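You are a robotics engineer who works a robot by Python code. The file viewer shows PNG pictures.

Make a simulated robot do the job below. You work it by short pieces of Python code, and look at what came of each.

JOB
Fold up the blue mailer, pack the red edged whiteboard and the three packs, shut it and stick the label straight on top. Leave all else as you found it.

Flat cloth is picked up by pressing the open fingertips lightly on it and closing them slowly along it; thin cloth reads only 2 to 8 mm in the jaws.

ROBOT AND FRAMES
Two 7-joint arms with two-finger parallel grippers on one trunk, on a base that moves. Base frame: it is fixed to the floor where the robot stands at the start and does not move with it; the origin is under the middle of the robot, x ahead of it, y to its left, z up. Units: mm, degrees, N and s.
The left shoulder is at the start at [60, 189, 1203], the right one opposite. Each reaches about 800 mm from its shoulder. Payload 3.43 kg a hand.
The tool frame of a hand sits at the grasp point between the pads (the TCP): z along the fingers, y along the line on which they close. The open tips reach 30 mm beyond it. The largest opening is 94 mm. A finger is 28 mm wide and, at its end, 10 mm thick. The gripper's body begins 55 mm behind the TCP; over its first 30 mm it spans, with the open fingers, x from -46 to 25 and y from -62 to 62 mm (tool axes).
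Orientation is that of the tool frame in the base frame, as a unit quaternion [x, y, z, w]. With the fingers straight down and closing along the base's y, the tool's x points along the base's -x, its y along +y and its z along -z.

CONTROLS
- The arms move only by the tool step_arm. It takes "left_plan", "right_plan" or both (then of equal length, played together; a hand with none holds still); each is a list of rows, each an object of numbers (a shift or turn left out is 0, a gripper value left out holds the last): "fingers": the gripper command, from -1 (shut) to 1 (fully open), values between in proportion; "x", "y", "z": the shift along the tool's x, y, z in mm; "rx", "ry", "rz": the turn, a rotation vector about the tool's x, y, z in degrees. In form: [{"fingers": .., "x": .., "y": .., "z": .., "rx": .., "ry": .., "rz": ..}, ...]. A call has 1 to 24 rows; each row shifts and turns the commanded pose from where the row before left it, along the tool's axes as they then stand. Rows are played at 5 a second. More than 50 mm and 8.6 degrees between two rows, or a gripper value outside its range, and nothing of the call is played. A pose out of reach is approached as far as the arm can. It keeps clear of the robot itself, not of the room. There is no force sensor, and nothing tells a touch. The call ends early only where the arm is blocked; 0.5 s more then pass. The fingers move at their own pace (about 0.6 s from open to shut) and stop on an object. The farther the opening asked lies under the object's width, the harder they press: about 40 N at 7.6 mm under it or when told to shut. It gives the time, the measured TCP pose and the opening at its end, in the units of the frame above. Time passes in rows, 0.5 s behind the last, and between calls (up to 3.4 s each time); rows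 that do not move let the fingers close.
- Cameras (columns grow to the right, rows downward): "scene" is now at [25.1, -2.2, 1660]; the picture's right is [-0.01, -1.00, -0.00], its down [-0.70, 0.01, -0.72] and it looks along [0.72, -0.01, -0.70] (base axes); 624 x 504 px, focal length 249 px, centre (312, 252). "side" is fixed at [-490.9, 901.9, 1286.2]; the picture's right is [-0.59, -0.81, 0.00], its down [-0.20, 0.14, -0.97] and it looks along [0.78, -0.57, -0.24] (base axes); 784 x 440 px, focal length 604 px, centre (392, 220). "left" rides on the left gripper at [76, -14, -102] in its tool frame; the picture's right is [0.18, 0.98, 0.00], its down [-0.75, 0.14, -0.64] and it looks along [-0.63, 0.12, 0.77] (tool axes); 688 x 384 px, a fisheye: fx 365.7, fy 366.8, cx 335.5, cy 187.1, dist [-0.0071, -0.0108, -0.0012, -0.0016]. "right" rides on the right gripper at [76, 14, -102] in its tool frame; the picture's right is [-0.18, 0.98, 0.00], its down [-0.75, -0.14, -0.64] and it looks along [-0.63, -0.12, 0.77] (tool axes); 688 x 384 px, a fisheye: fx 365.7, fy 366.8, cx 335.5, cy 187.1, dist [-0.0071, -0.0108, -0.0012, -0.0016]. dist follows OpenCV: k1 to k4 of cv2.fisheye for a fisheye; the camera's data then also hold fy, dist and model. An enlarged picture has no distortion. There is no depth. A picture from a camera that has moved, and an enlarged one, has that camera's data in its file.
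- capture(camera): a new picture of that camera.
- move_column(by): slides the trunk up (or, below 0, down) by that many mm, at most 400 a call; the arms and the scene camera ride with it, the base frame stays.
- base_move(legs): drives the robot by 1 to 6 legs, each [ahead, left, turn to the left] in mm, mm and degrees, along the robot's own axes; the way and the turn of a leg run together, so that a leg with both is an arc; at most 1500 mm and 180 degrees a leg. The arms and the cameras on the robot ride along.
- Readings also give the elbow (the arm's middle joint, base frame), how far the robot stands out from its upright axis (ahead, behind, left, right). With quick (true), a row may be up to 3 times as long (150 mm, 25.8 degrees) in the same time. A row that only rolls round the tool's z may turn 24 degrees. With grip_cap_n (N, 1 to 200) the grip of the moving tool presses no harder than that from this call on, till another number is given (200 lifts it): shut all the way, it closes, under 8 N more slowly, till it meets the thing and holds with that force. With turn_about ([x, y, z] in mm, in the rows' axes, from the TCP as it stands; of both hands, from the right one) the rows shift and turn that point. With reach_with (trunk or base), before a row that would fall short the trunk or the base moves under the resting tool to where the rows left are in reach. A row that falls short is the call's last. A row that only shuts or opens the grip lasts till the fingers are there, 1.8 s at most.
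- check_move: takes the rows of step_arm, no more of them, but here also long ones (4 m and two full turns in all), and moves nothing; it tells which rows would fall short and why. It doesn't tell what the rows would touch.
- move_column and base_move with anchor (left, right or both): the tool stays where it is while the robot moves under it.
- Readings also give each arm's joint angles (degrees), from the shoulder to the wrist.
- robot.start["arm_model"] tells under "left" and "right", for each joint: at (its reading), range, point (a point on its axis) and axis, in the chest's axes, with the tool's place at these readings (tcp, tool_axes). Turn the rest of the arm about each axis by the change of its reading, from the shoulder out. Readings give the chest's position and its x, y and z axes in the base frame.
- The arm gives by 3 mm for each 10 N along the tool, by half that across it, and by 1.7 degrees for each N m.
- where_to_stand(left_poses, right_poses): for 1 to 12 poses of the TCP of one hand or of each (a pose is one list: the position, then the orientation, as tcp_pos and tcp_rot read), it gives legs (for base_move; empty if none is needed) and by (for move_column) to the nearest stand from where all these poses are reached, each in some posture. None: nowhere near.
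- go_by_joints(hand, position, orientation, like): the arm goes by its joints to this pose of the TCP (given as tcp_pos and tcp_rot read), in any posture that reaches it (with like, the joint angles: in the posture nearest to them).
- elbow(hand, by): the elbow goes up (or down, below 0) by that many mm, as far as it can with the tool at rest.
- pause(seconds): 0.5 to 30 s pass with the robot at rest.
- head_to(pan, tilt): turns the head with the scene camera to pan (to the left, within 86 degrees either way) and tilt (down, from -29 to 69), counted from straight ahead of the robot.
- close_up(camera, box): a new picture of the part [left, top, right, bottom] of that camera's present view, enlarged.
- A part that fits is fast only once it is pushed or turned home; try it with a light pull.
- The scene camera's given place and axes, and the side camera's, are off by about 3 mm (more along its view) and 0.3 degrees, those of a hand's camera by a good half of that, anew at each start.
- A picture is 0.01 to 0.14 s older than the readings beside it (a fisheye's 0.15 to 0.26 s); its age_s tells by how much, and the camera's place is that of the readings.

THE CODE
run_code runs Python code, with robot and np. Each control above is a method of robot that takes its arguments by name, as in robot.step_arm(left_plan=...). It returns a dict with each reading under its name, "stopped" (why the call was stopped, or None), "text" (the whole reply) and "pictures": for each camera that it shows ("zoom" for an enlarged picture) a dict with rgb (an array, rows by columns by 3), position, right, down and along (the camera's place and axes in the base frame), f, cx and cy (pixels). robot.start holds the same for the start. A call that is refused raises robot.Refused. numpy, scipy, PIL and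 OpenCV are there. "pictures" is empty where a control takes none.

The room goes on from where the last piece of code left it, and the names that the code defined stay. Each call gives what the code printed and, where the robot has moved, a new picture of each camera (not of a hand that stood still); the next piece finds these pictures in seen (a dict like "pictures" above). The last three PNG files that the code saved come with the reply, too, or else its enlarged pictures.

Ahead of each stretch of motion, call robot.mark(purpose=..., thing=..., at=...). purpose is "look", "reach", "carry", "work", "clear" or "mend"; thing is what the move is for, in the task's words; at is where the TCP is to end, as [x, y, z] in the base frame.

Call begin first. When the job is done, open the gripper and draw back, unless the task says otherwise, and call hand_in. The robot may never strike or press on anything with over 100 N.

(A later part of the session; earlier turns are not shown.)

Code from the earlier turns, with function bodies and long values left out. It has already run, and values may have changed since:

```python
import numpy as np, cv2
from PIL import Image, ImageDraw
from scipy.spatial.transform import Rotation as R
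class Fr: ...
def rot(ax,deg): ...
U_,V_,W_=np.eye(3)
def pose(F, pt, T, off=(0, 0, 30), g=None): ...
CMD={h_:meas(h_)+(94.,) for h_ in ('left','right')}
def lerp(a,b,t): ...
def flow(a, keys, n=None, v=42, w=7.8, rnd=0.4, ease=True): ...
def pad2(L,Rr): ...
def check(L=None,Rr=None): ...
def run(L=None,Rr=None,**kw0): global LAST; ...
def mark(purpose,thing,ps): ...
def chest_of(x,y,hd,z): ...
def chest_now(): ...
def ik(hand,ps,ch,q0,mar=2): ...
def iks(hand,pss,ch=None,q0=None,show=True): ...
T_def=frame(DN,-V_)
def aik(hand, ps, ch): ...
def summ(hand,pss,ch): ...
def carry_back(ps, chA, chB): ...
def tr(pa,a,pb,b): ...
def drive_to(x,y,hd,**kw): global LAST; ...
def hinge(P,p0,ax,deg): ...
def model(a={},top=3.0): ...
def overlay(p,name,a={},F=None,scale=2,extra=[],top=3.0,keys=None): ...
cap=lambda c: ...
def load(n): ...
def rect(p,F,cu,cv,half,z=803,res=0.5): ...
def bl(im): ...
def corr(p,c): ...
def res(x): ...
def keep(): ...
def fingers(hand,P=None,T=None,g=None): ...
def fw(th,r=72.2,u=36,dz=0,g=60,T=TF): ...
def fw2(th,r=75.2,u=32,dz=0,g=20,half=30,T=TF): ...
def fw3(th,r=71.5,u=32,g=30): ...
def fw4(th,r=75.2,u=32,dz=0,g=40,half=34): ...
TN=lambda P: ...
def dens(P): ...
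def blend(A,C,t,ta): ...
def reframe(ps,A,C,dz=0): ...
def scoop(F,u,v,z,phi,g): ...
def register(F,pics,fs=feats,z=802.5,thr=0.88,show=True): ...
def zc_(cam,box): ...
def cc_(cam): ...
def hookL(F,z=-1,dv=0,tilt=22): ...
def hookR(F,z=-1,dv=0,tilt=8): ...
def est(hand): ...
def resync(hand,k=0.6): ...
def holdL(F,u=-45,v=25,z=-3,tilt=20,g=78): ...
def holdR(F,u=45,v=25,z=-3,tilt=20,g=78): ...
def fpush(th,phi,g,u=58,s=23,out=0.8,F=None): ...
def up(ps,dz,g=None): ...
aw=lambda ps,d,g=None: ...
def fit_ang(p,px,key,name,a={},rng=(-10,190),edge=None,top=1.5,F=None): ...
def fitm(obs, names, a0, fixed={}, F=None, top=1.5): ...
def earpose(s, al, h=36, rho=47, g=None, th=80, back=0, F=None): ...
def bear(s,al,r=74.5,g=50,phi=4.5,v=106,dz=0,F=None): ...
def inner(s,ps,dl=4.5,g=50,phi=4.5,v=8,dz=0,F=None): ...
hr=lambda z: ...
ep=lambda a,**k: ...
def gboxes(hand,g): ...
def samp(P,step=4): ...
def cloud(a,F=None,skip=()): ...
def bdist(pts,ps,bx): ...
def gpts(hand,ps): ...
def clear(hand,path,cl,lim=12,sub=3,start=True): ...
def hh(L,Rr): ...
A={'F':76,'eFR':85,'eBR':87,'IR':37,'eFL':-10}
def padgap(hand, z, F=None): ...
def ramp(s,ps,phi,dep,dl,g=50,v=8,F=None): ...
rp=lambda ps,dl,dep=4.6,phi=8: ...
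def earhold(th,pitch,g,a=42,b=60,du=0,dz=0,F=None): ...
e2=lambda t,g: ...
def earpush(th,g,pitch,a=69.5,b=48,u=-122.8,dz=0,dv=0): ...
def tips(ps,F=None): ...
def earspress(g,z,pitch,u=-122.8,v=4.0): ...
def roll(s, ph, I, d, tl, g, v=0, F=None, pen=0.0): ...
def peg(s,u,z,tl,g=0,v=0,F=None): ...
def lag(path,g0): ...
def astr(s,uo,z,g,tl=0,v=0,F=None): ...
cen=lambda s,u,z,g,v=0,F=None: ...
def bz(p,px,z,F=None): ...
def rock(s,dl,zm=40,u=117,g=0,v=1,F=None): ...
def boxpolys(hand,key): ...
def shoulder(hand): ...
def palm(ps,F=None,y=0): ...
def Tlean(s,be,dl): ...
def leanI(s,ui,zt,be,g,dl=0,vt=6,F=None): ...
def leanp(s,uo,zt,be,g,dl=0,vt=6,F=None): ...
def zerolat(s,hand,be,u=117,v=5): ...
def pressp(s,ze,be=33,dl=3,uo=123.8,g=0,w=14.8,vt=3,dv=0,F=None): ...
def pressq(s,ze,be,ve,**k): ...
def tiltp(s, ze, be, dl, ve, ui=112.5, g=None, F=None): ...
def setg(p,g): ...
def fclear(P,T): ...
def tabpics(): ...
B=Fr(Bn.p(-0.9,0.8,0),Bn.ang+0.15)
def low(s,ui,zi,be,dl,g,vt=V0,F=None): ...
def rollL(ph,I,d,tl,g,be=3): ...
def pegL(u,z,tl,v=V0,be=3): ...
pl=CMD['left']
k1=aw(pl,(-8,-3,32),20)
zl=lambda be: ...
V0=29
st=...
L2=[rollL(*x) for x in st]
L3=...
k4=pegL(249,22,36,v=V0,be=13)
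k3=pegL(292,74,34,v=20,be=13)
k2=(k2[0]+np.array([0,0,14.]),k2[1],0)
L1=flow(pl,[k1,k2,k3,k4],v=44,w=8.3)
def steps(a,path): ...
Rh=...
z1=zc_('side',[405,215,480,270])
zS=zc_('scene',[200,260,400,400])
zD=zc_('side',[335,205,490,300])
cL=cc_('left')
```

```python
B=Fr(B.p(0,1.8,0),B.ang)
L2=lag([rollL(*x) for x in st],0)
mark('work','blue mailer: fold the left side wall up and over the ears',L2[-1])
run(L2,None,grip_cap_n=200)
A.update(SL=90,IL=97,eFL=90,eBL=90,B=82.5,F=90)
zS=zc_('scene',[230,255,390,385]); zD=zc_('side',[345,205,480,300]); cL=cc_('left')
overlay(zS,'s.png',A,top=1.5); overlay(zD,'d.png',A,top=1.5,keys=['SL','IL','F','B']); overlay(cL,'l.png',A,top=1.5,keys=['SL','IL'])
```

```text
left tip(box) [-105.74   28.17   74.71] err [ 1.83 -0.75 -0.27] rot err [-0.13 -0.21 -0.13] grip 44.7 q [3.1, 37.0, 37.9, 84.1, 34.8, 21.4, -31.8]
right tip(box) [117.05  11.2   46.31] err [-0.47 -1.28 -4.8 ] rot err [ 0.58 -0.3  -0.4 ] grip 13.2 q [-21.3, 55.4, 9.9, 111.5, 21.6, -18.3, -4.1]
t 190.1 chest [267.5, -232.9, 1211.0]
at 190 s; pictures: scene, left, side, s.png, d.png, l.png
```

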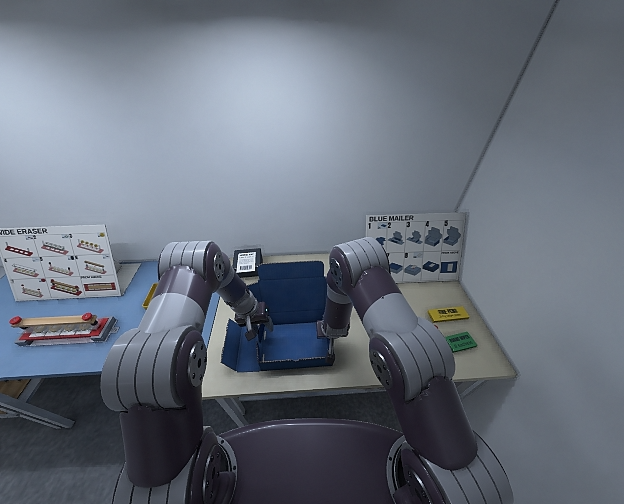

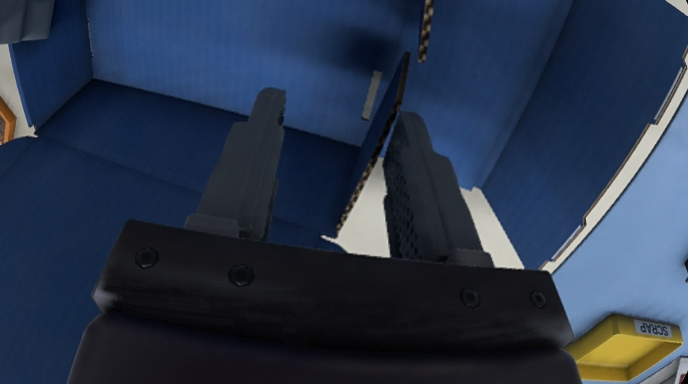

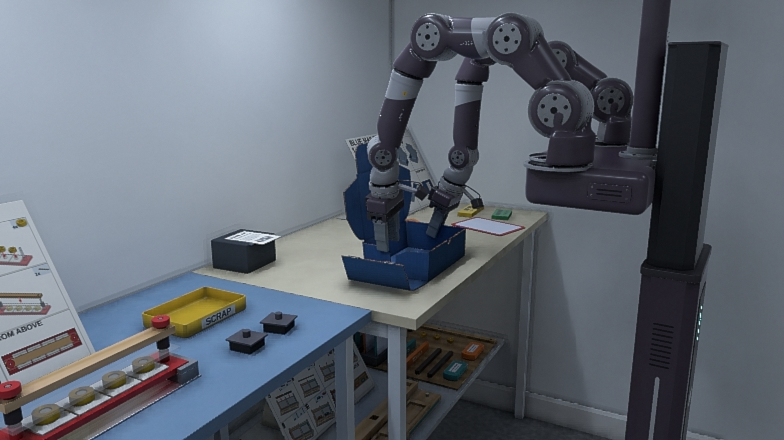

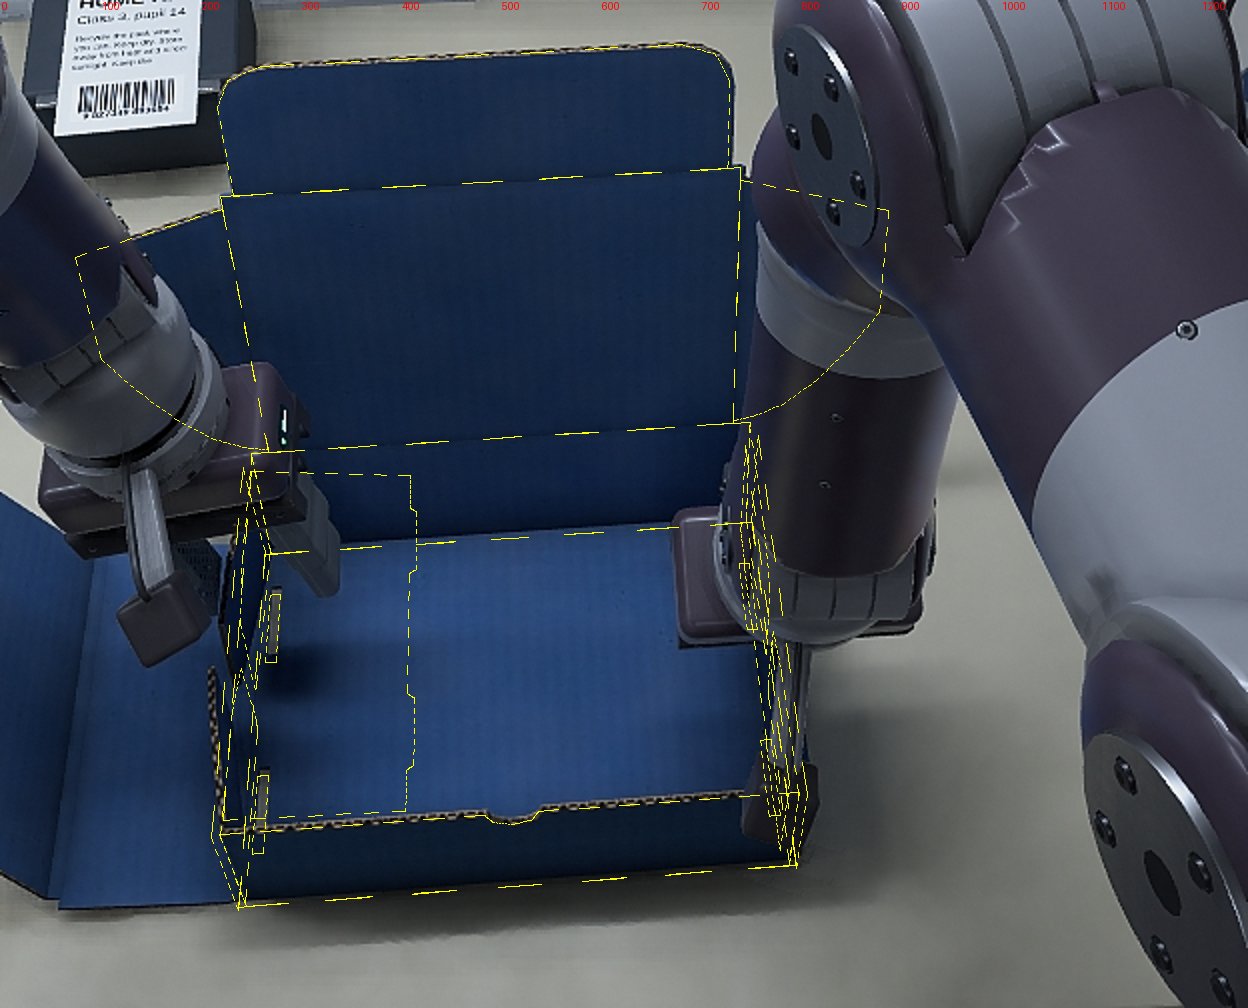

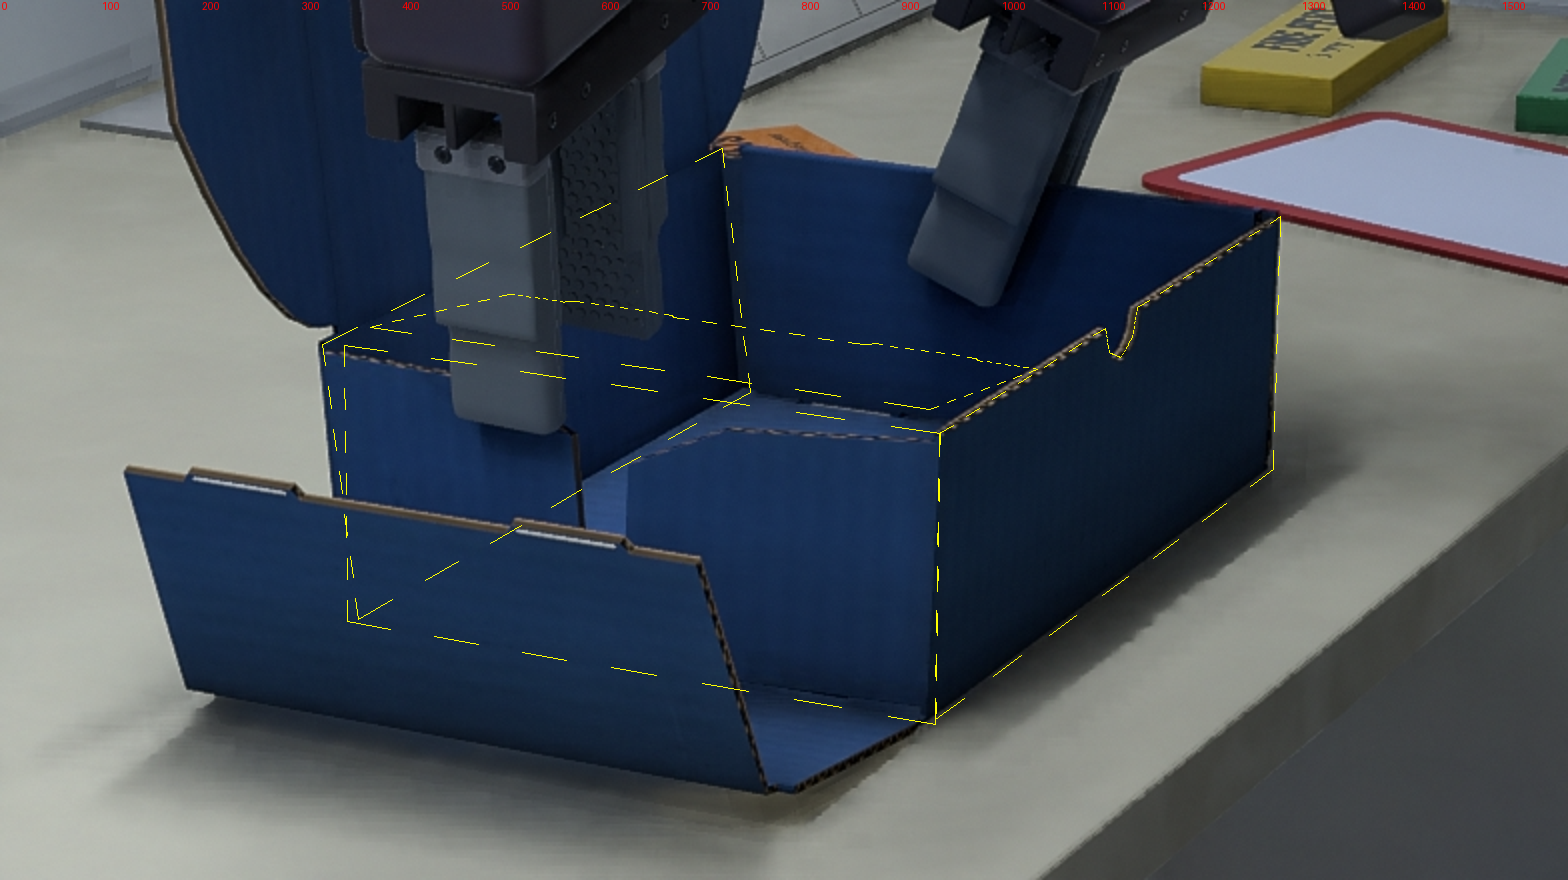

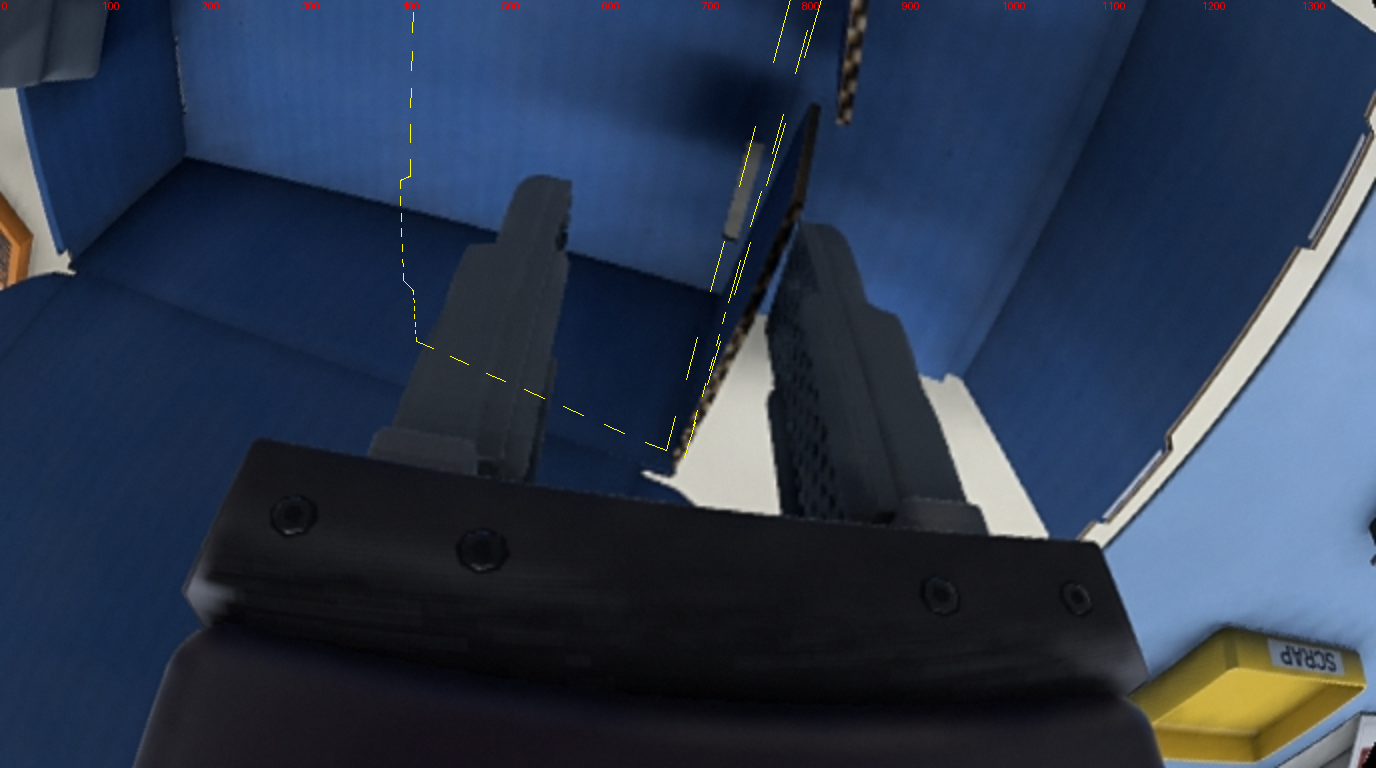

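```python
r=fitm([(zD,(126,470),'IL',10),(zD,(700,560),'IL',1),(zD,(768,791),'IL',0),(zD,(188,688),'IL',11),(cL,(845,122),'eFL',3),(cL,(800,205),'eBL',3)],['SL','IL','eFL','eBL'],[9,62,80,85],fixed=A)
A.update(r)
z1=zc_('side',[416,246,440,260]); Image.fromarray(z1['rgb']).resize((1176,660),Image.BICUBIC).save('d.png')
overlay(cL,'l.png',A,top=1.5,keys=['SL','IL','eFL','eBL'])
```

```text
{'SL': np.float64(4.4), 'IL': np.float64(58.4), 'eFL': np.float64(79.4), 'eBL': np.float64(82.3)} [ 3.   1.1  3.6  3.3  4.2 -1.4  7.  -2.5  0.5 -3.9  0.2 -0.5]
at 190 s; pictures: d.png, l.png
```

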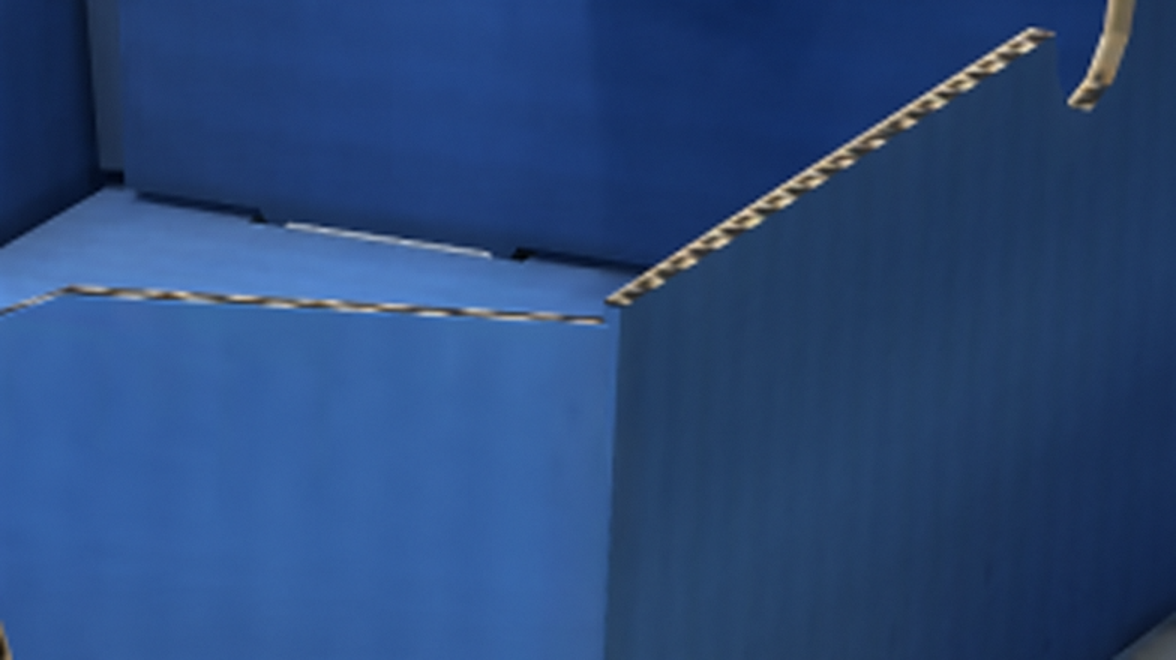

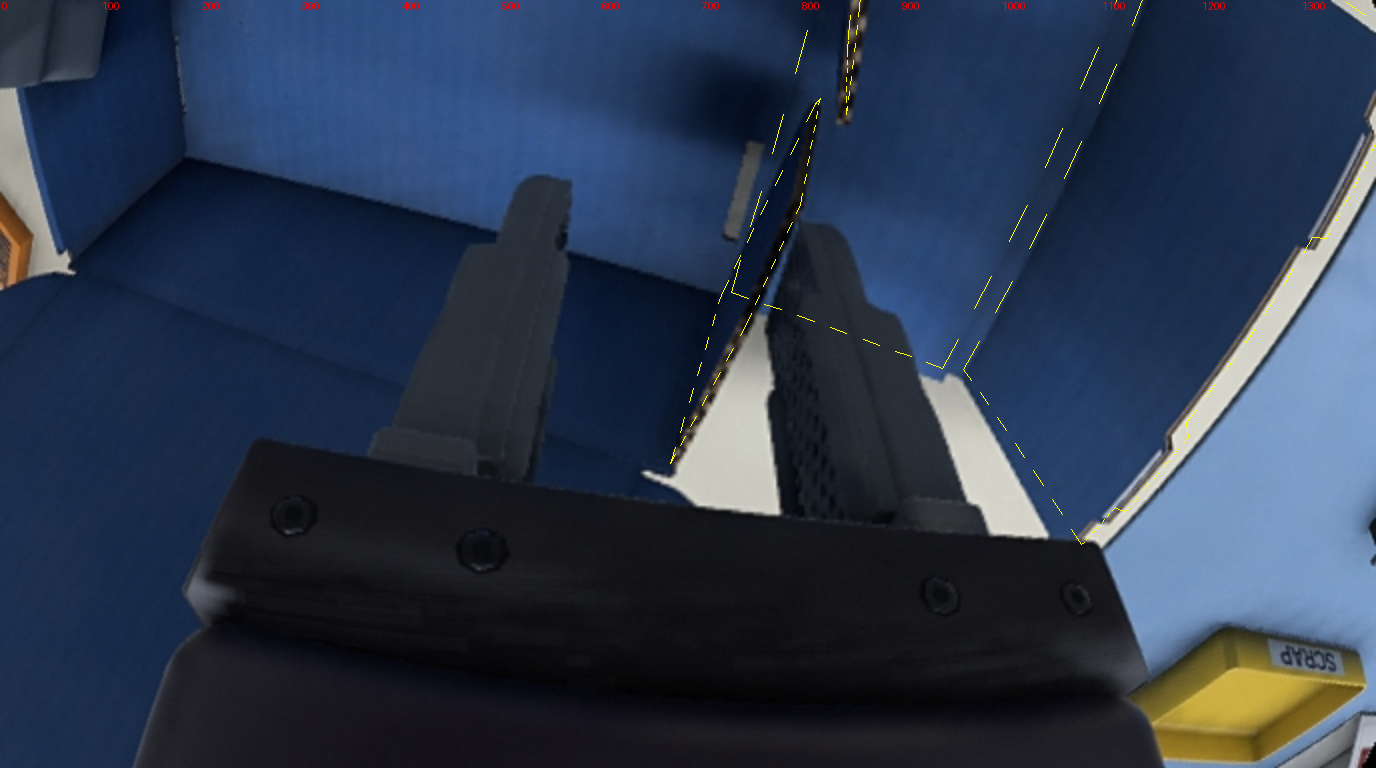

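```python
A.update(SL=5.5,IL=58)
def roll(s,ph,I,d,tl,g,v=0,F=None,pen=0.0):
    F=F or B;e=lambda x:np.array([s*np.cos(np.radians(x)),0,np.sin(np.radians(x))]);ps=ph+I
    n=np.array([s*np.sin(np.radians(ps)),0,-np.cos(np.radians(ps))])
    S=np.array([s*120.5,v,1.5])+75.5*e(ph)+6.5*e(ph+0.3*I);T=rot(V_,s*tl)@T_def
    if ps<=180-tl: return pose(F,S+d*e(ps)+(1.5-pen)*n,T,off=(0,s*(g/2+10),30),g=g)
    return pose(F,S+(d-10)*e(ps)+(1.5-pen)*n,T,off=(0,s*g/2,30),g=g)
M1=[astr(-1,uo,z,45,tl,v) for uo,z,v,tl in [(137,64,20,11),(140,54,3,9),(132,48,-8,7),(114,47,-10,5),(98,47,-11,4),(96,47,-11,4)]]
k1=astr(-1,134,88,40,10,-4);k2=pegL(205,112,24,v=12,be=8);k3=pegL(260,84,34,v=V0-3,be=13);k4=pegL(214,21,36,v=V0,be=13)
M2=flow(M1[-1],[k1,k2,k3,k4],v=44,w=8.3)
st=[(6,62,14,36,0,13),(12,74,14,36,0,13),(22,80,14,36,0,12),(33,83,15,35,4,11),(45,84,17,32,12,9),(56,85,20,28,20,7),(66,86,24,24,27,6),(75,88,29,20,33,5),(83,91,34,16,39,4),(89,97,40,12,45,3)]
L2=[rollL(*x) for x in st]
for x,p in zip(st,L2): print(x,tips(p),'outer top',np.round([-(120.5+75*np.cos(np.radians(x[0]))+1.5),1.5+75*np.sin(np.radians(x[0]))],1))
print(len(M2),check(M1+M2+L2[:5],None)[:200],steps(CMD['left'],M1+M2+L2))
clear('left',M2,cloud(dict(A,eFL=88),skip=('base',)),lim=14,start=False)
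```

```text
(6, 62, 14, 36, 0, 13) [array([-216.2,   29. ,   18.6]), array([-216.2,   29. ,   18.6])] outer top [-196.6    9.3]
(12, 74, 14, 36, 0, 13) [array([-210.3,   29. ,   28.8]), array([-210.3,   29. ,   28.8])] outer top [-195.4   17.1]
(22, 80, 14, 36, 0, 12) [array([-201.7,   29. ,   42.6]), array([-201.7,   29. ,   42.6])] outer top [-191.5   29.6]
(33, 83, 15, 35, 4, 11) [array([-193.5,   29. ,   54.2]), array([-190.2,   29. ,   56.5])] outer top [-184.9   42.3]
(45, 84, 17, 32, 12, 9) [array([-185.2,   29. ,   63.5]), array([-175. ,   29. ,   69.9])] outer top [-175.    54.5]
(56, 85, 20, 28, 20, 7) [array([-175.6,   29. ,   70.2]), array([-157.9,   29. ,   79.6])] outer top [-163.9   63.7]
(66, 86, 24, 24, 27, 6) [array([-164.3,   29. ,   74.5]), array([-139.7,   29. ,   85.5])] outer top [-152.5   70. ]
(75, 88, 29, 20, 33, 5) [array([-152. ,   29. ,   76.5]), array([-121. ,   29. ,   87.8])] outer top [-141.4   73.9]
(83, 91, 34, 16, 39, 4) [array([-141.2,   29. ,   75.8]), array([-103.7,   29. ,   86.5])] outer top [-131.1   75.9]
(89, 97, 40, 12, 45, 3) [array([-132.8,   29. ,   71.7]), array([-88.8,  29. ,  81.1])] outer top [-123.3   76.5]
CHECK: every row is in reach
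8 every row is in reach [(12, 3.2), (20, 2.0), (16, 2.0), (19, 2.0), (17, 1.0), (2, 0.0), (24, 2.3), (43, 4.7), (43, 6.3), (43, 6.5), (43, 7.1), (39, 6.5), (43, 1.3), (19, 0.5), (7, 0.0), (12, 0.0), (16, 1.0), (17, 1.4), (18, 3.6), (18, 4.5), (18, 4.1), (18, 4.1), (16, 4.1), (14, 4.1)]
left near: {('tip+', 'eFL'): (2.8, 0), ('tip+', 'eBL'): (5.0, 0), ('tip+', 'IL'): (8.9, 4), ('tip-', 'IL'): (5.5, 6), ('fin-', 'IL'): (4.9, 6)}
at 190 s; pictures: scene, side
```

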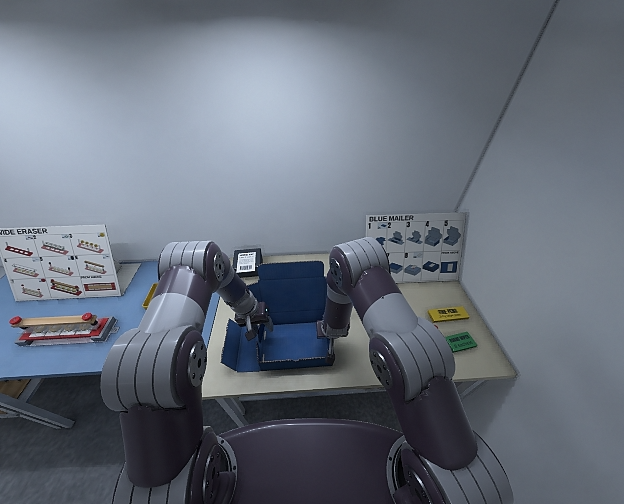

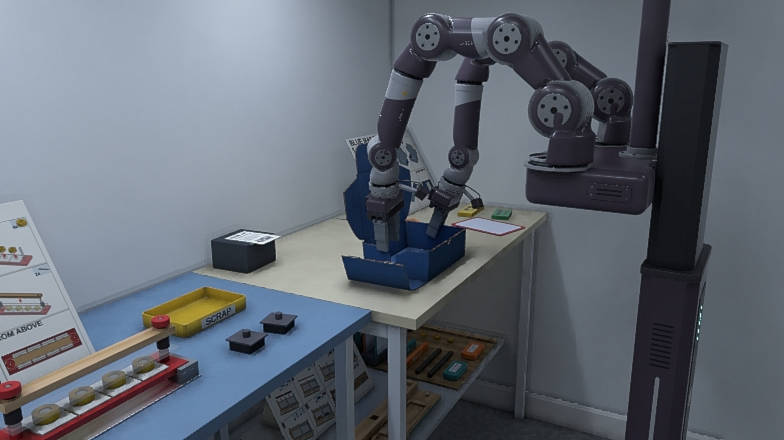

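```python
M1=[astr(-1,uo,z,45,tl,v) for uo,z,v,tl in [(112,61,32,9),(97,56,34,7),(116,54,28,7),(137,52,12,7),(133,48,-6,6),(114,47,-10,5),(97,47,-11,4),(95,47,-11,4)]]
M2=flow(M1[-1],[k1,k2,k3,k4],v=44,w=8.3)
mark('mend','blue mailer: push the splayed left ears back in',M1[-1])
run(M1,None)
mark('reach','blue mailer: left side wall',k4)
run(M2,None)
zS=zc_('scene',[200,260,400,400]); cL=cc_('left')
A.update(eFL=87,eBL=85)
overlay(zS,'s.png',A,top=1.5); overlay(cL,'l.png',A,top=1.5,keys=['SL','IL','eFL','eBL'])
```

```text
left tip(box) [-71.49 -12.02  46.58] err [ 0.99 -0.83 -2.  ] rot err [-0.37 -0.15 -0.07] grip 44.7 q [-7.4, 42.2, 32.8, 91.1, 17.0, 14.0, -5.2]
right tip(box) [116.69  10.65  47.84] err [-0.78 -1.91 -3.3 ] rot err [ 0.73 -0.22 -0.36] grip 13.2 q [-21.2, 55.4, 9.9, 111.5, 21.5, -18.2, -4.0]
t 192.2 chest [267.6, -233.0, 1211.0]
left tip(box) [-220.15   29.82   13.14] err [ 1.91  0.92 -1.97] rot err [-0.24 -0.07 -0.01] grip 0.1 q [33.0, 53.1, 47.6, 59.7, 60.6, 44.3, -78.8]
right tip(box) [116.58  12.09  48.61] err [-0.93 -0.39 -2.5 ] rot err [ 0.57 -0.32 -0.29] grip 13.2 q [-21.2, 55.4, 9.9, 111.5, 21.4, -18.2, -4.0]
t 194.2 chest [265.4, -233.6, 1211.0]
at 194 s; pictures: scene, left, side, s.png, l.png
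```

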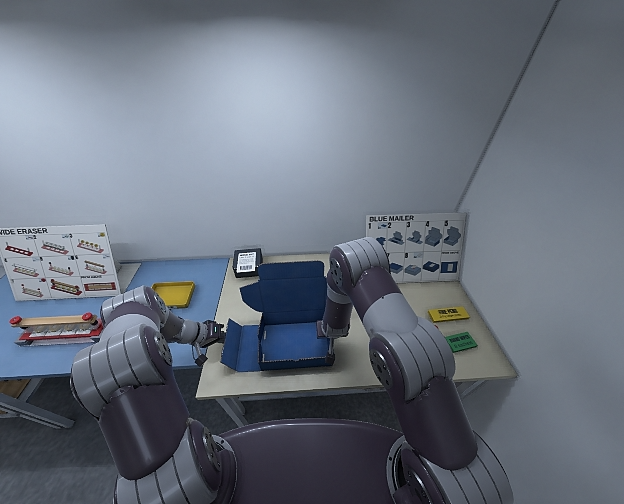

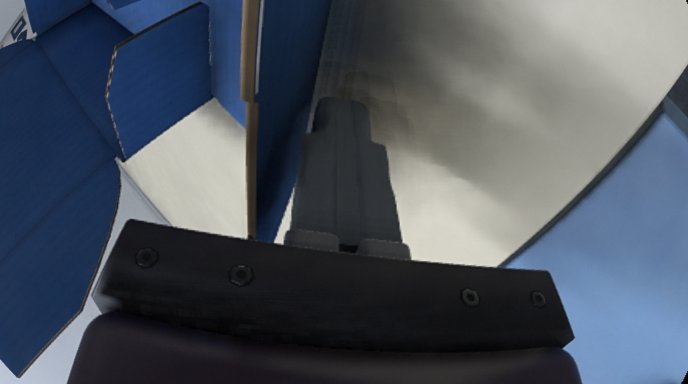

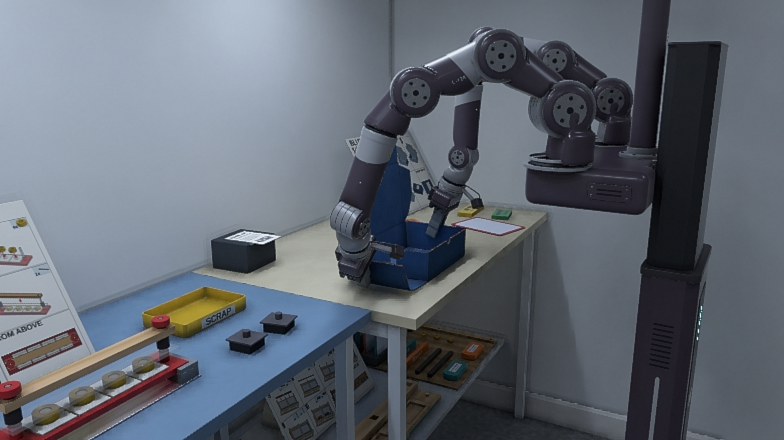

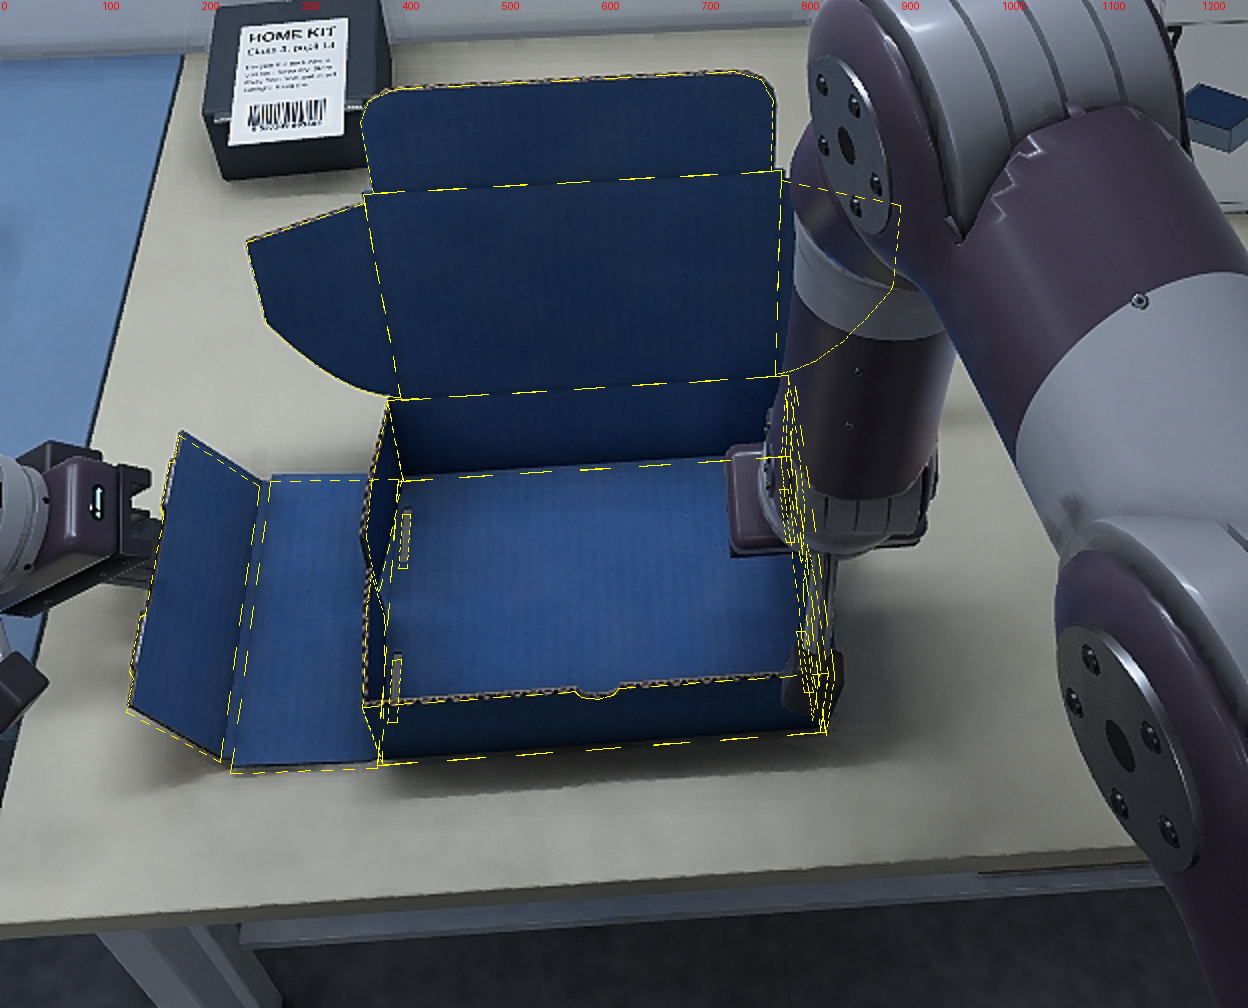

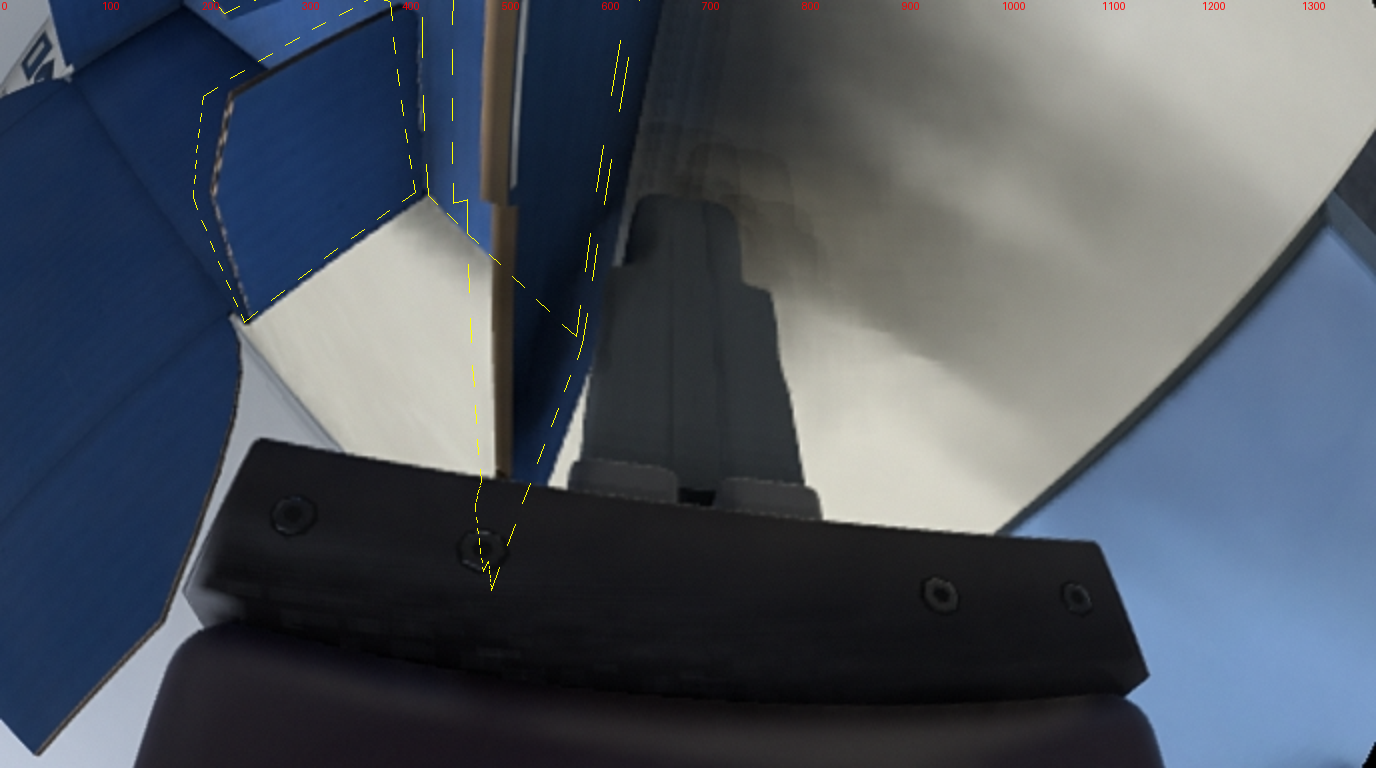

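```python
st=[(9,58,14,36,0,13),(14,72,14,36,0,13),(23,79,14,36,0,12),(33,83,15,35,4,11),(45,84,17,32,12,9),(56,85,20,28,20,7),(66,86,24,24,27,6),(75,88,29,20,33,5),(83,91,34,16,39,4),(89,97,40,12,45,3)]
L2=lag([rollL(*x) for x in st],0)
mark('work','blue mailer: fold the left side wall up and over the ears',L2[-1])
run(L2,None)
A.update(SL=89,IL=97,eFL=90,eBL=90)
zS=zc_('scene',[230,255,390,385]); zD=zc_('side',[345,205,480,300]); cL=cc_('left')
overlay(zS,'s.png',A,top=1.5); overlay(zD,'d.png',A,top=1.5,keys=['SL','IL','F','B']); overlay(cL,'l.png',A,top=1.5,keys=['SL','IL'])
```

```text
left tip(box) [-108.92   28.28   75.61] err [ 1.75 -0.65 -0.8 ] rot err [-0.16 -0.21  0.09] grip 38.8 q [3.6, 37.2, 37.5, 84.2, 34.8, 21.7, -31.8]
right tip(box) [117.98  10.86  48.01] err [ 0.47 -1.63 -3.1 ] rot err [ 0.59 -0.32 -0.27] grip 13.2 q [-21.2, 55.4, 10.0, 111.6, 21.5, -18.3, -4.0]
t 196.5 chest [267.0, -234.0, 1210.3]
at 197 s; pictures: scene, left, side, s.png, d.png, l.png
```

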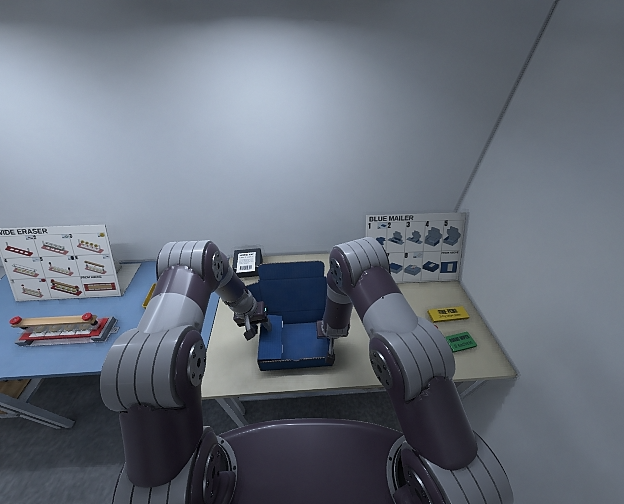

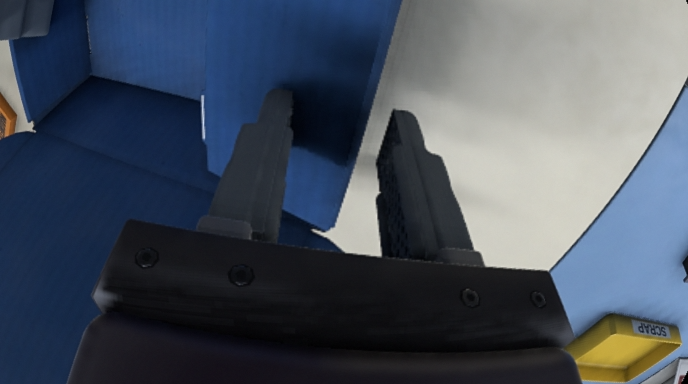

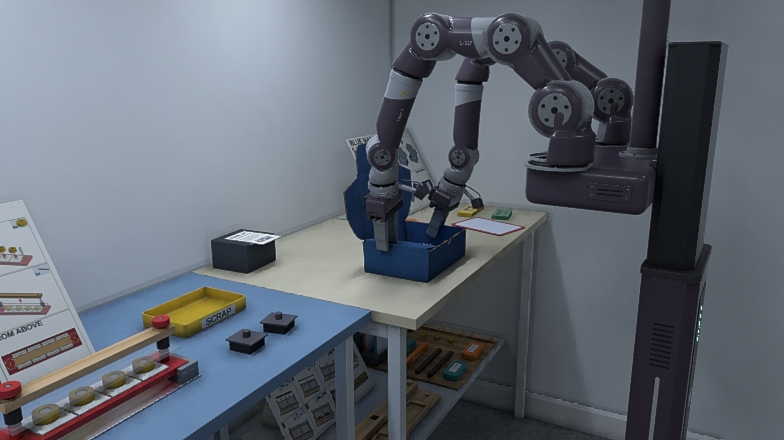

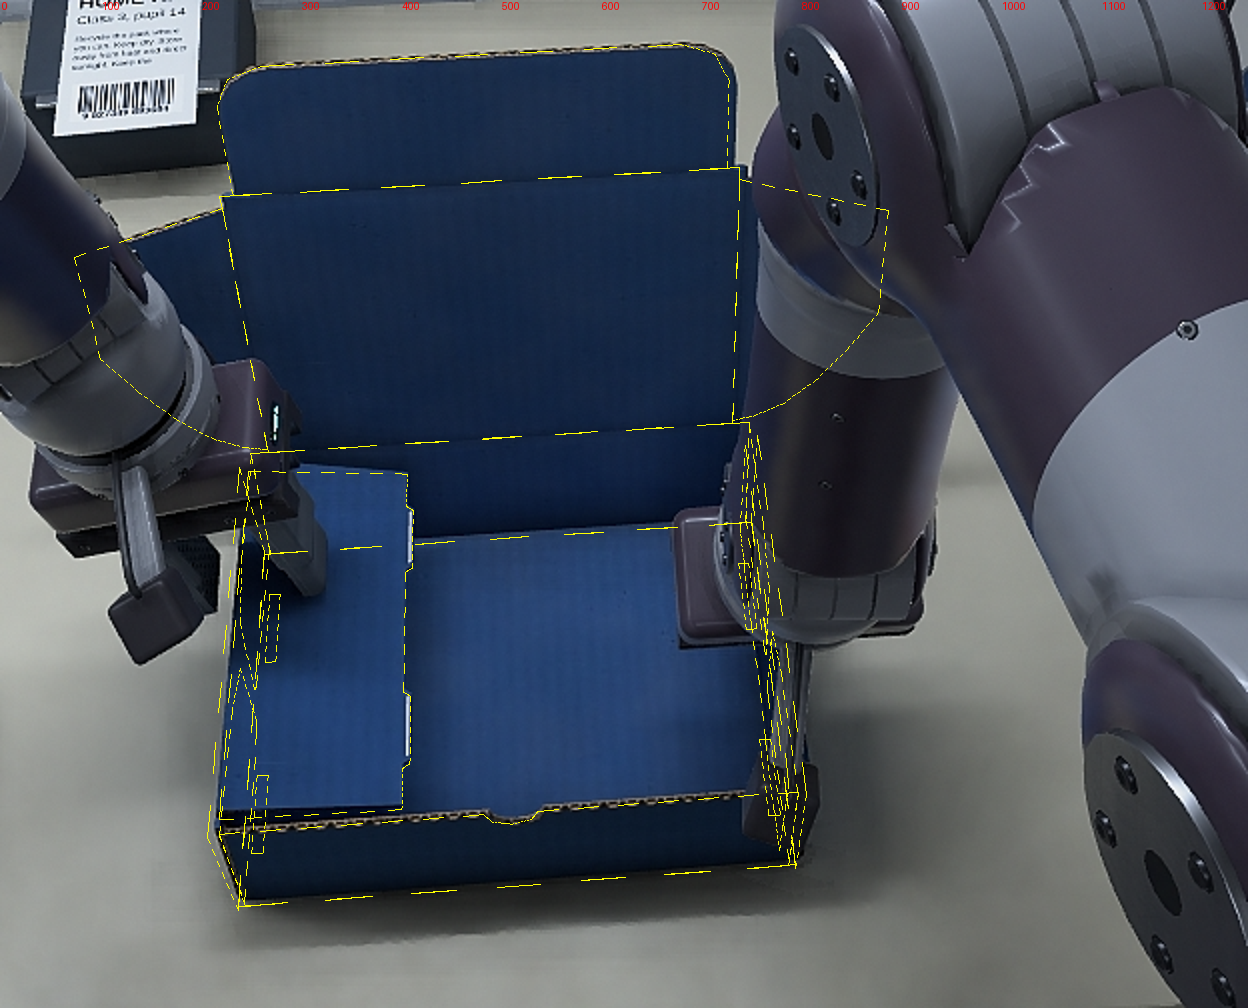

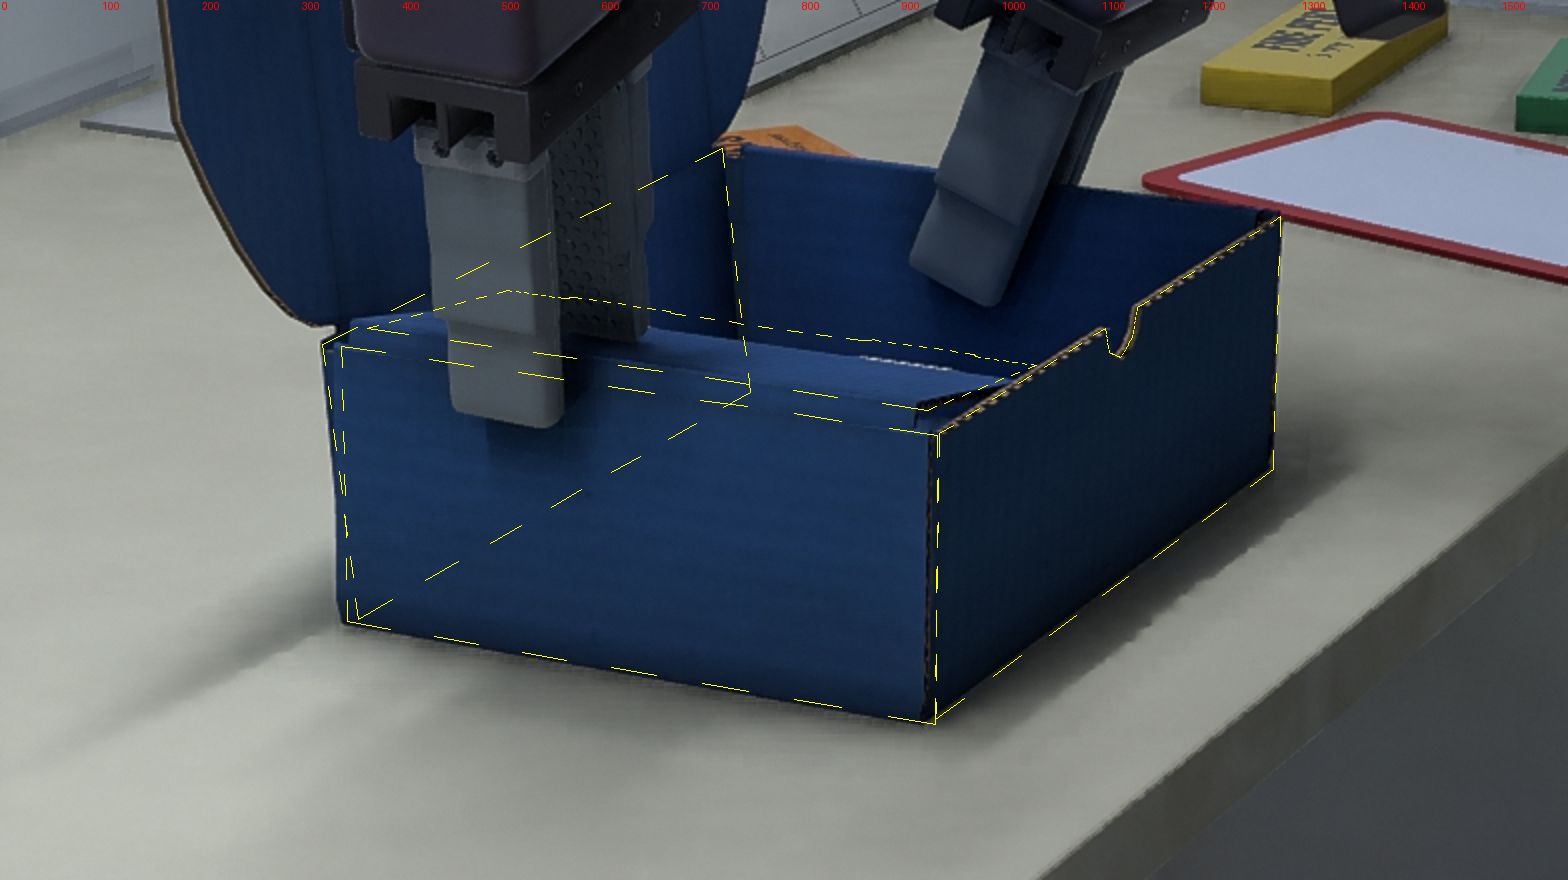

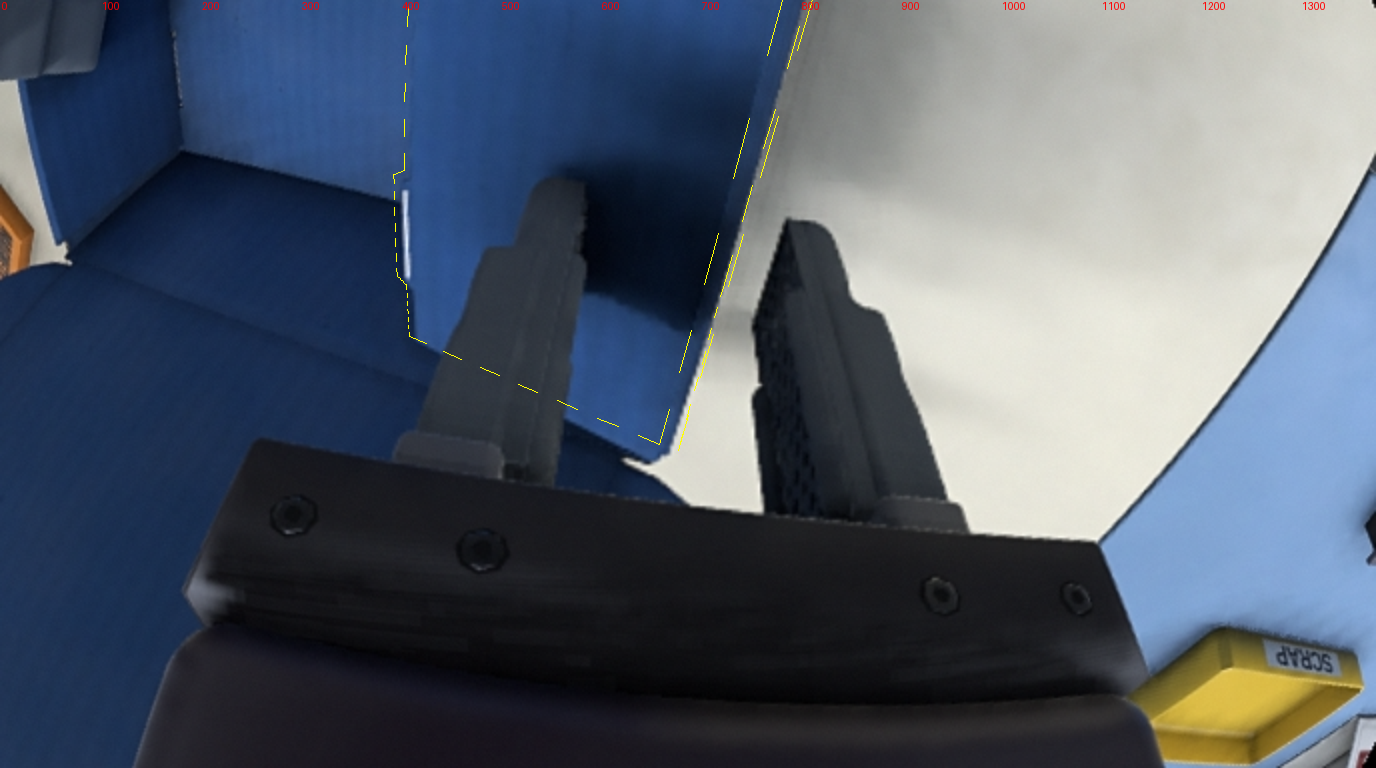

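```python
st3=[(84.5,70,4,-6.5,42),(83.5,58.5,6,zl(6),42),(86,45,13,zl(13),39),(92.5,34,20.5,zl(20.5),33),(99.5,28.5,27.5,zl(27.5),28),(104.5,26,33.5,2.5,31),(108,25,38,9,35),(110.5,24.5,41.5,16.5,38),(111.8,24,43,23,38),(112,23.7,43,25,38)]
L3=[low(-1,*x,vt=V0-13) for x in st3]
L3=[(p[0],p[1],g) for p,g in zip(L3,[42,42,42,39,33,28,33,38,38,38])]
print(steps(CMD['left'],L3),check(L3,None)[:60])
for p in L3: print(tips(p),palm(p))
mark('work','blue mailer: roll the left inner wall down against the ears',L3[-1])
ok=run(L3,None)
A.update(IL=178,SL=90)
zS=zc_('scene',[230,270,370,385]); zD=zc_('side',[345,205,480,300]); cL=cc_('left')
overlay(zS,'s.png',A,top=1.5); overlay(zD,'d.png',A,top=1.5,keys=['SL','F','B']); overlay(cL,'l.png',A,top=1.5,keys=['SL','F'])
```

```text
CHECK: every row is in reach
[(11, 5.6), (10, 6.2), (13, 7.0), (12, 7.6), (9, 7.1), (5, 8.3), (3, 7.9), (2, 8.3), (3, 6.7), (1, 2.0)] every row is in reach
[array([-126.3,   29. ,   66.1]), array([-84.6,  29. ,  70.9])] [-115.     0.   152.2]
[array([-125.5,   28.9,   59.4]), array([-83.5,  28.9,  59.9])] [-105.5   -2.9  142.7]
[array([-126.6,   28.7,   46.9]), array([-84.6,  28.7,  48. ])] [-107.5  -13.1  126. ]
[array([-128.7,   28.2,   37.1]), array([-89.7,  28.2,  38.7])] [-112.1  -23.5  110.3]
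[array([-130.3,   27.5,   32.8]), array([-97.3,  27.5,  34.6])] [-117.5  -32.6   99.3]
[array([-133.7,   26.8,   34.5]), array([-105.7,   26.8,   33.2])] [-117.1  -39.8   92.8]
[array([-140.3,   26.2,   38.2]), array([-107.7,   26.2,   33.1])] [-115.6  -44.8   88.6]
[array([-144.5,   25.7,   43.6]), array([-108.1,   25.7,   32.8])] [-112.3  -48.5   85.3]
[array([-143.3,   25.5,   47. ]), array([-108.3,   25.5,   32.2])] [-107.4  -50.    83. ]
[array([-142.7,   25.5,   47.8]), array([-108.3,   25.5,   31.7])] [-105.5  -50.    82.6]
left tip(box) [-122.88   23.4    37.79] err [ 2.36 -2.09 -1.85] rot err [-0.14 -0.5  -0.17] grip 38.0 q [-20.8, 27.2, 78.0, 73.2, 49.4, -47.2, -35.4]
right tip(box) [115.88  11.39  47.23] err [-1.64 -1.16 -3.9 ] rot err [ 0.7  -0.35 -0.27] grip 13.2 q [-21.4, 57.8, 1.2, 117.4, 21.8, -17.9, -4.3]
t 199.4 chest [265.6, -232.3, 1197.8]
at 200 s; pictures: scene, left, side, s.png, d.png, l.png
```

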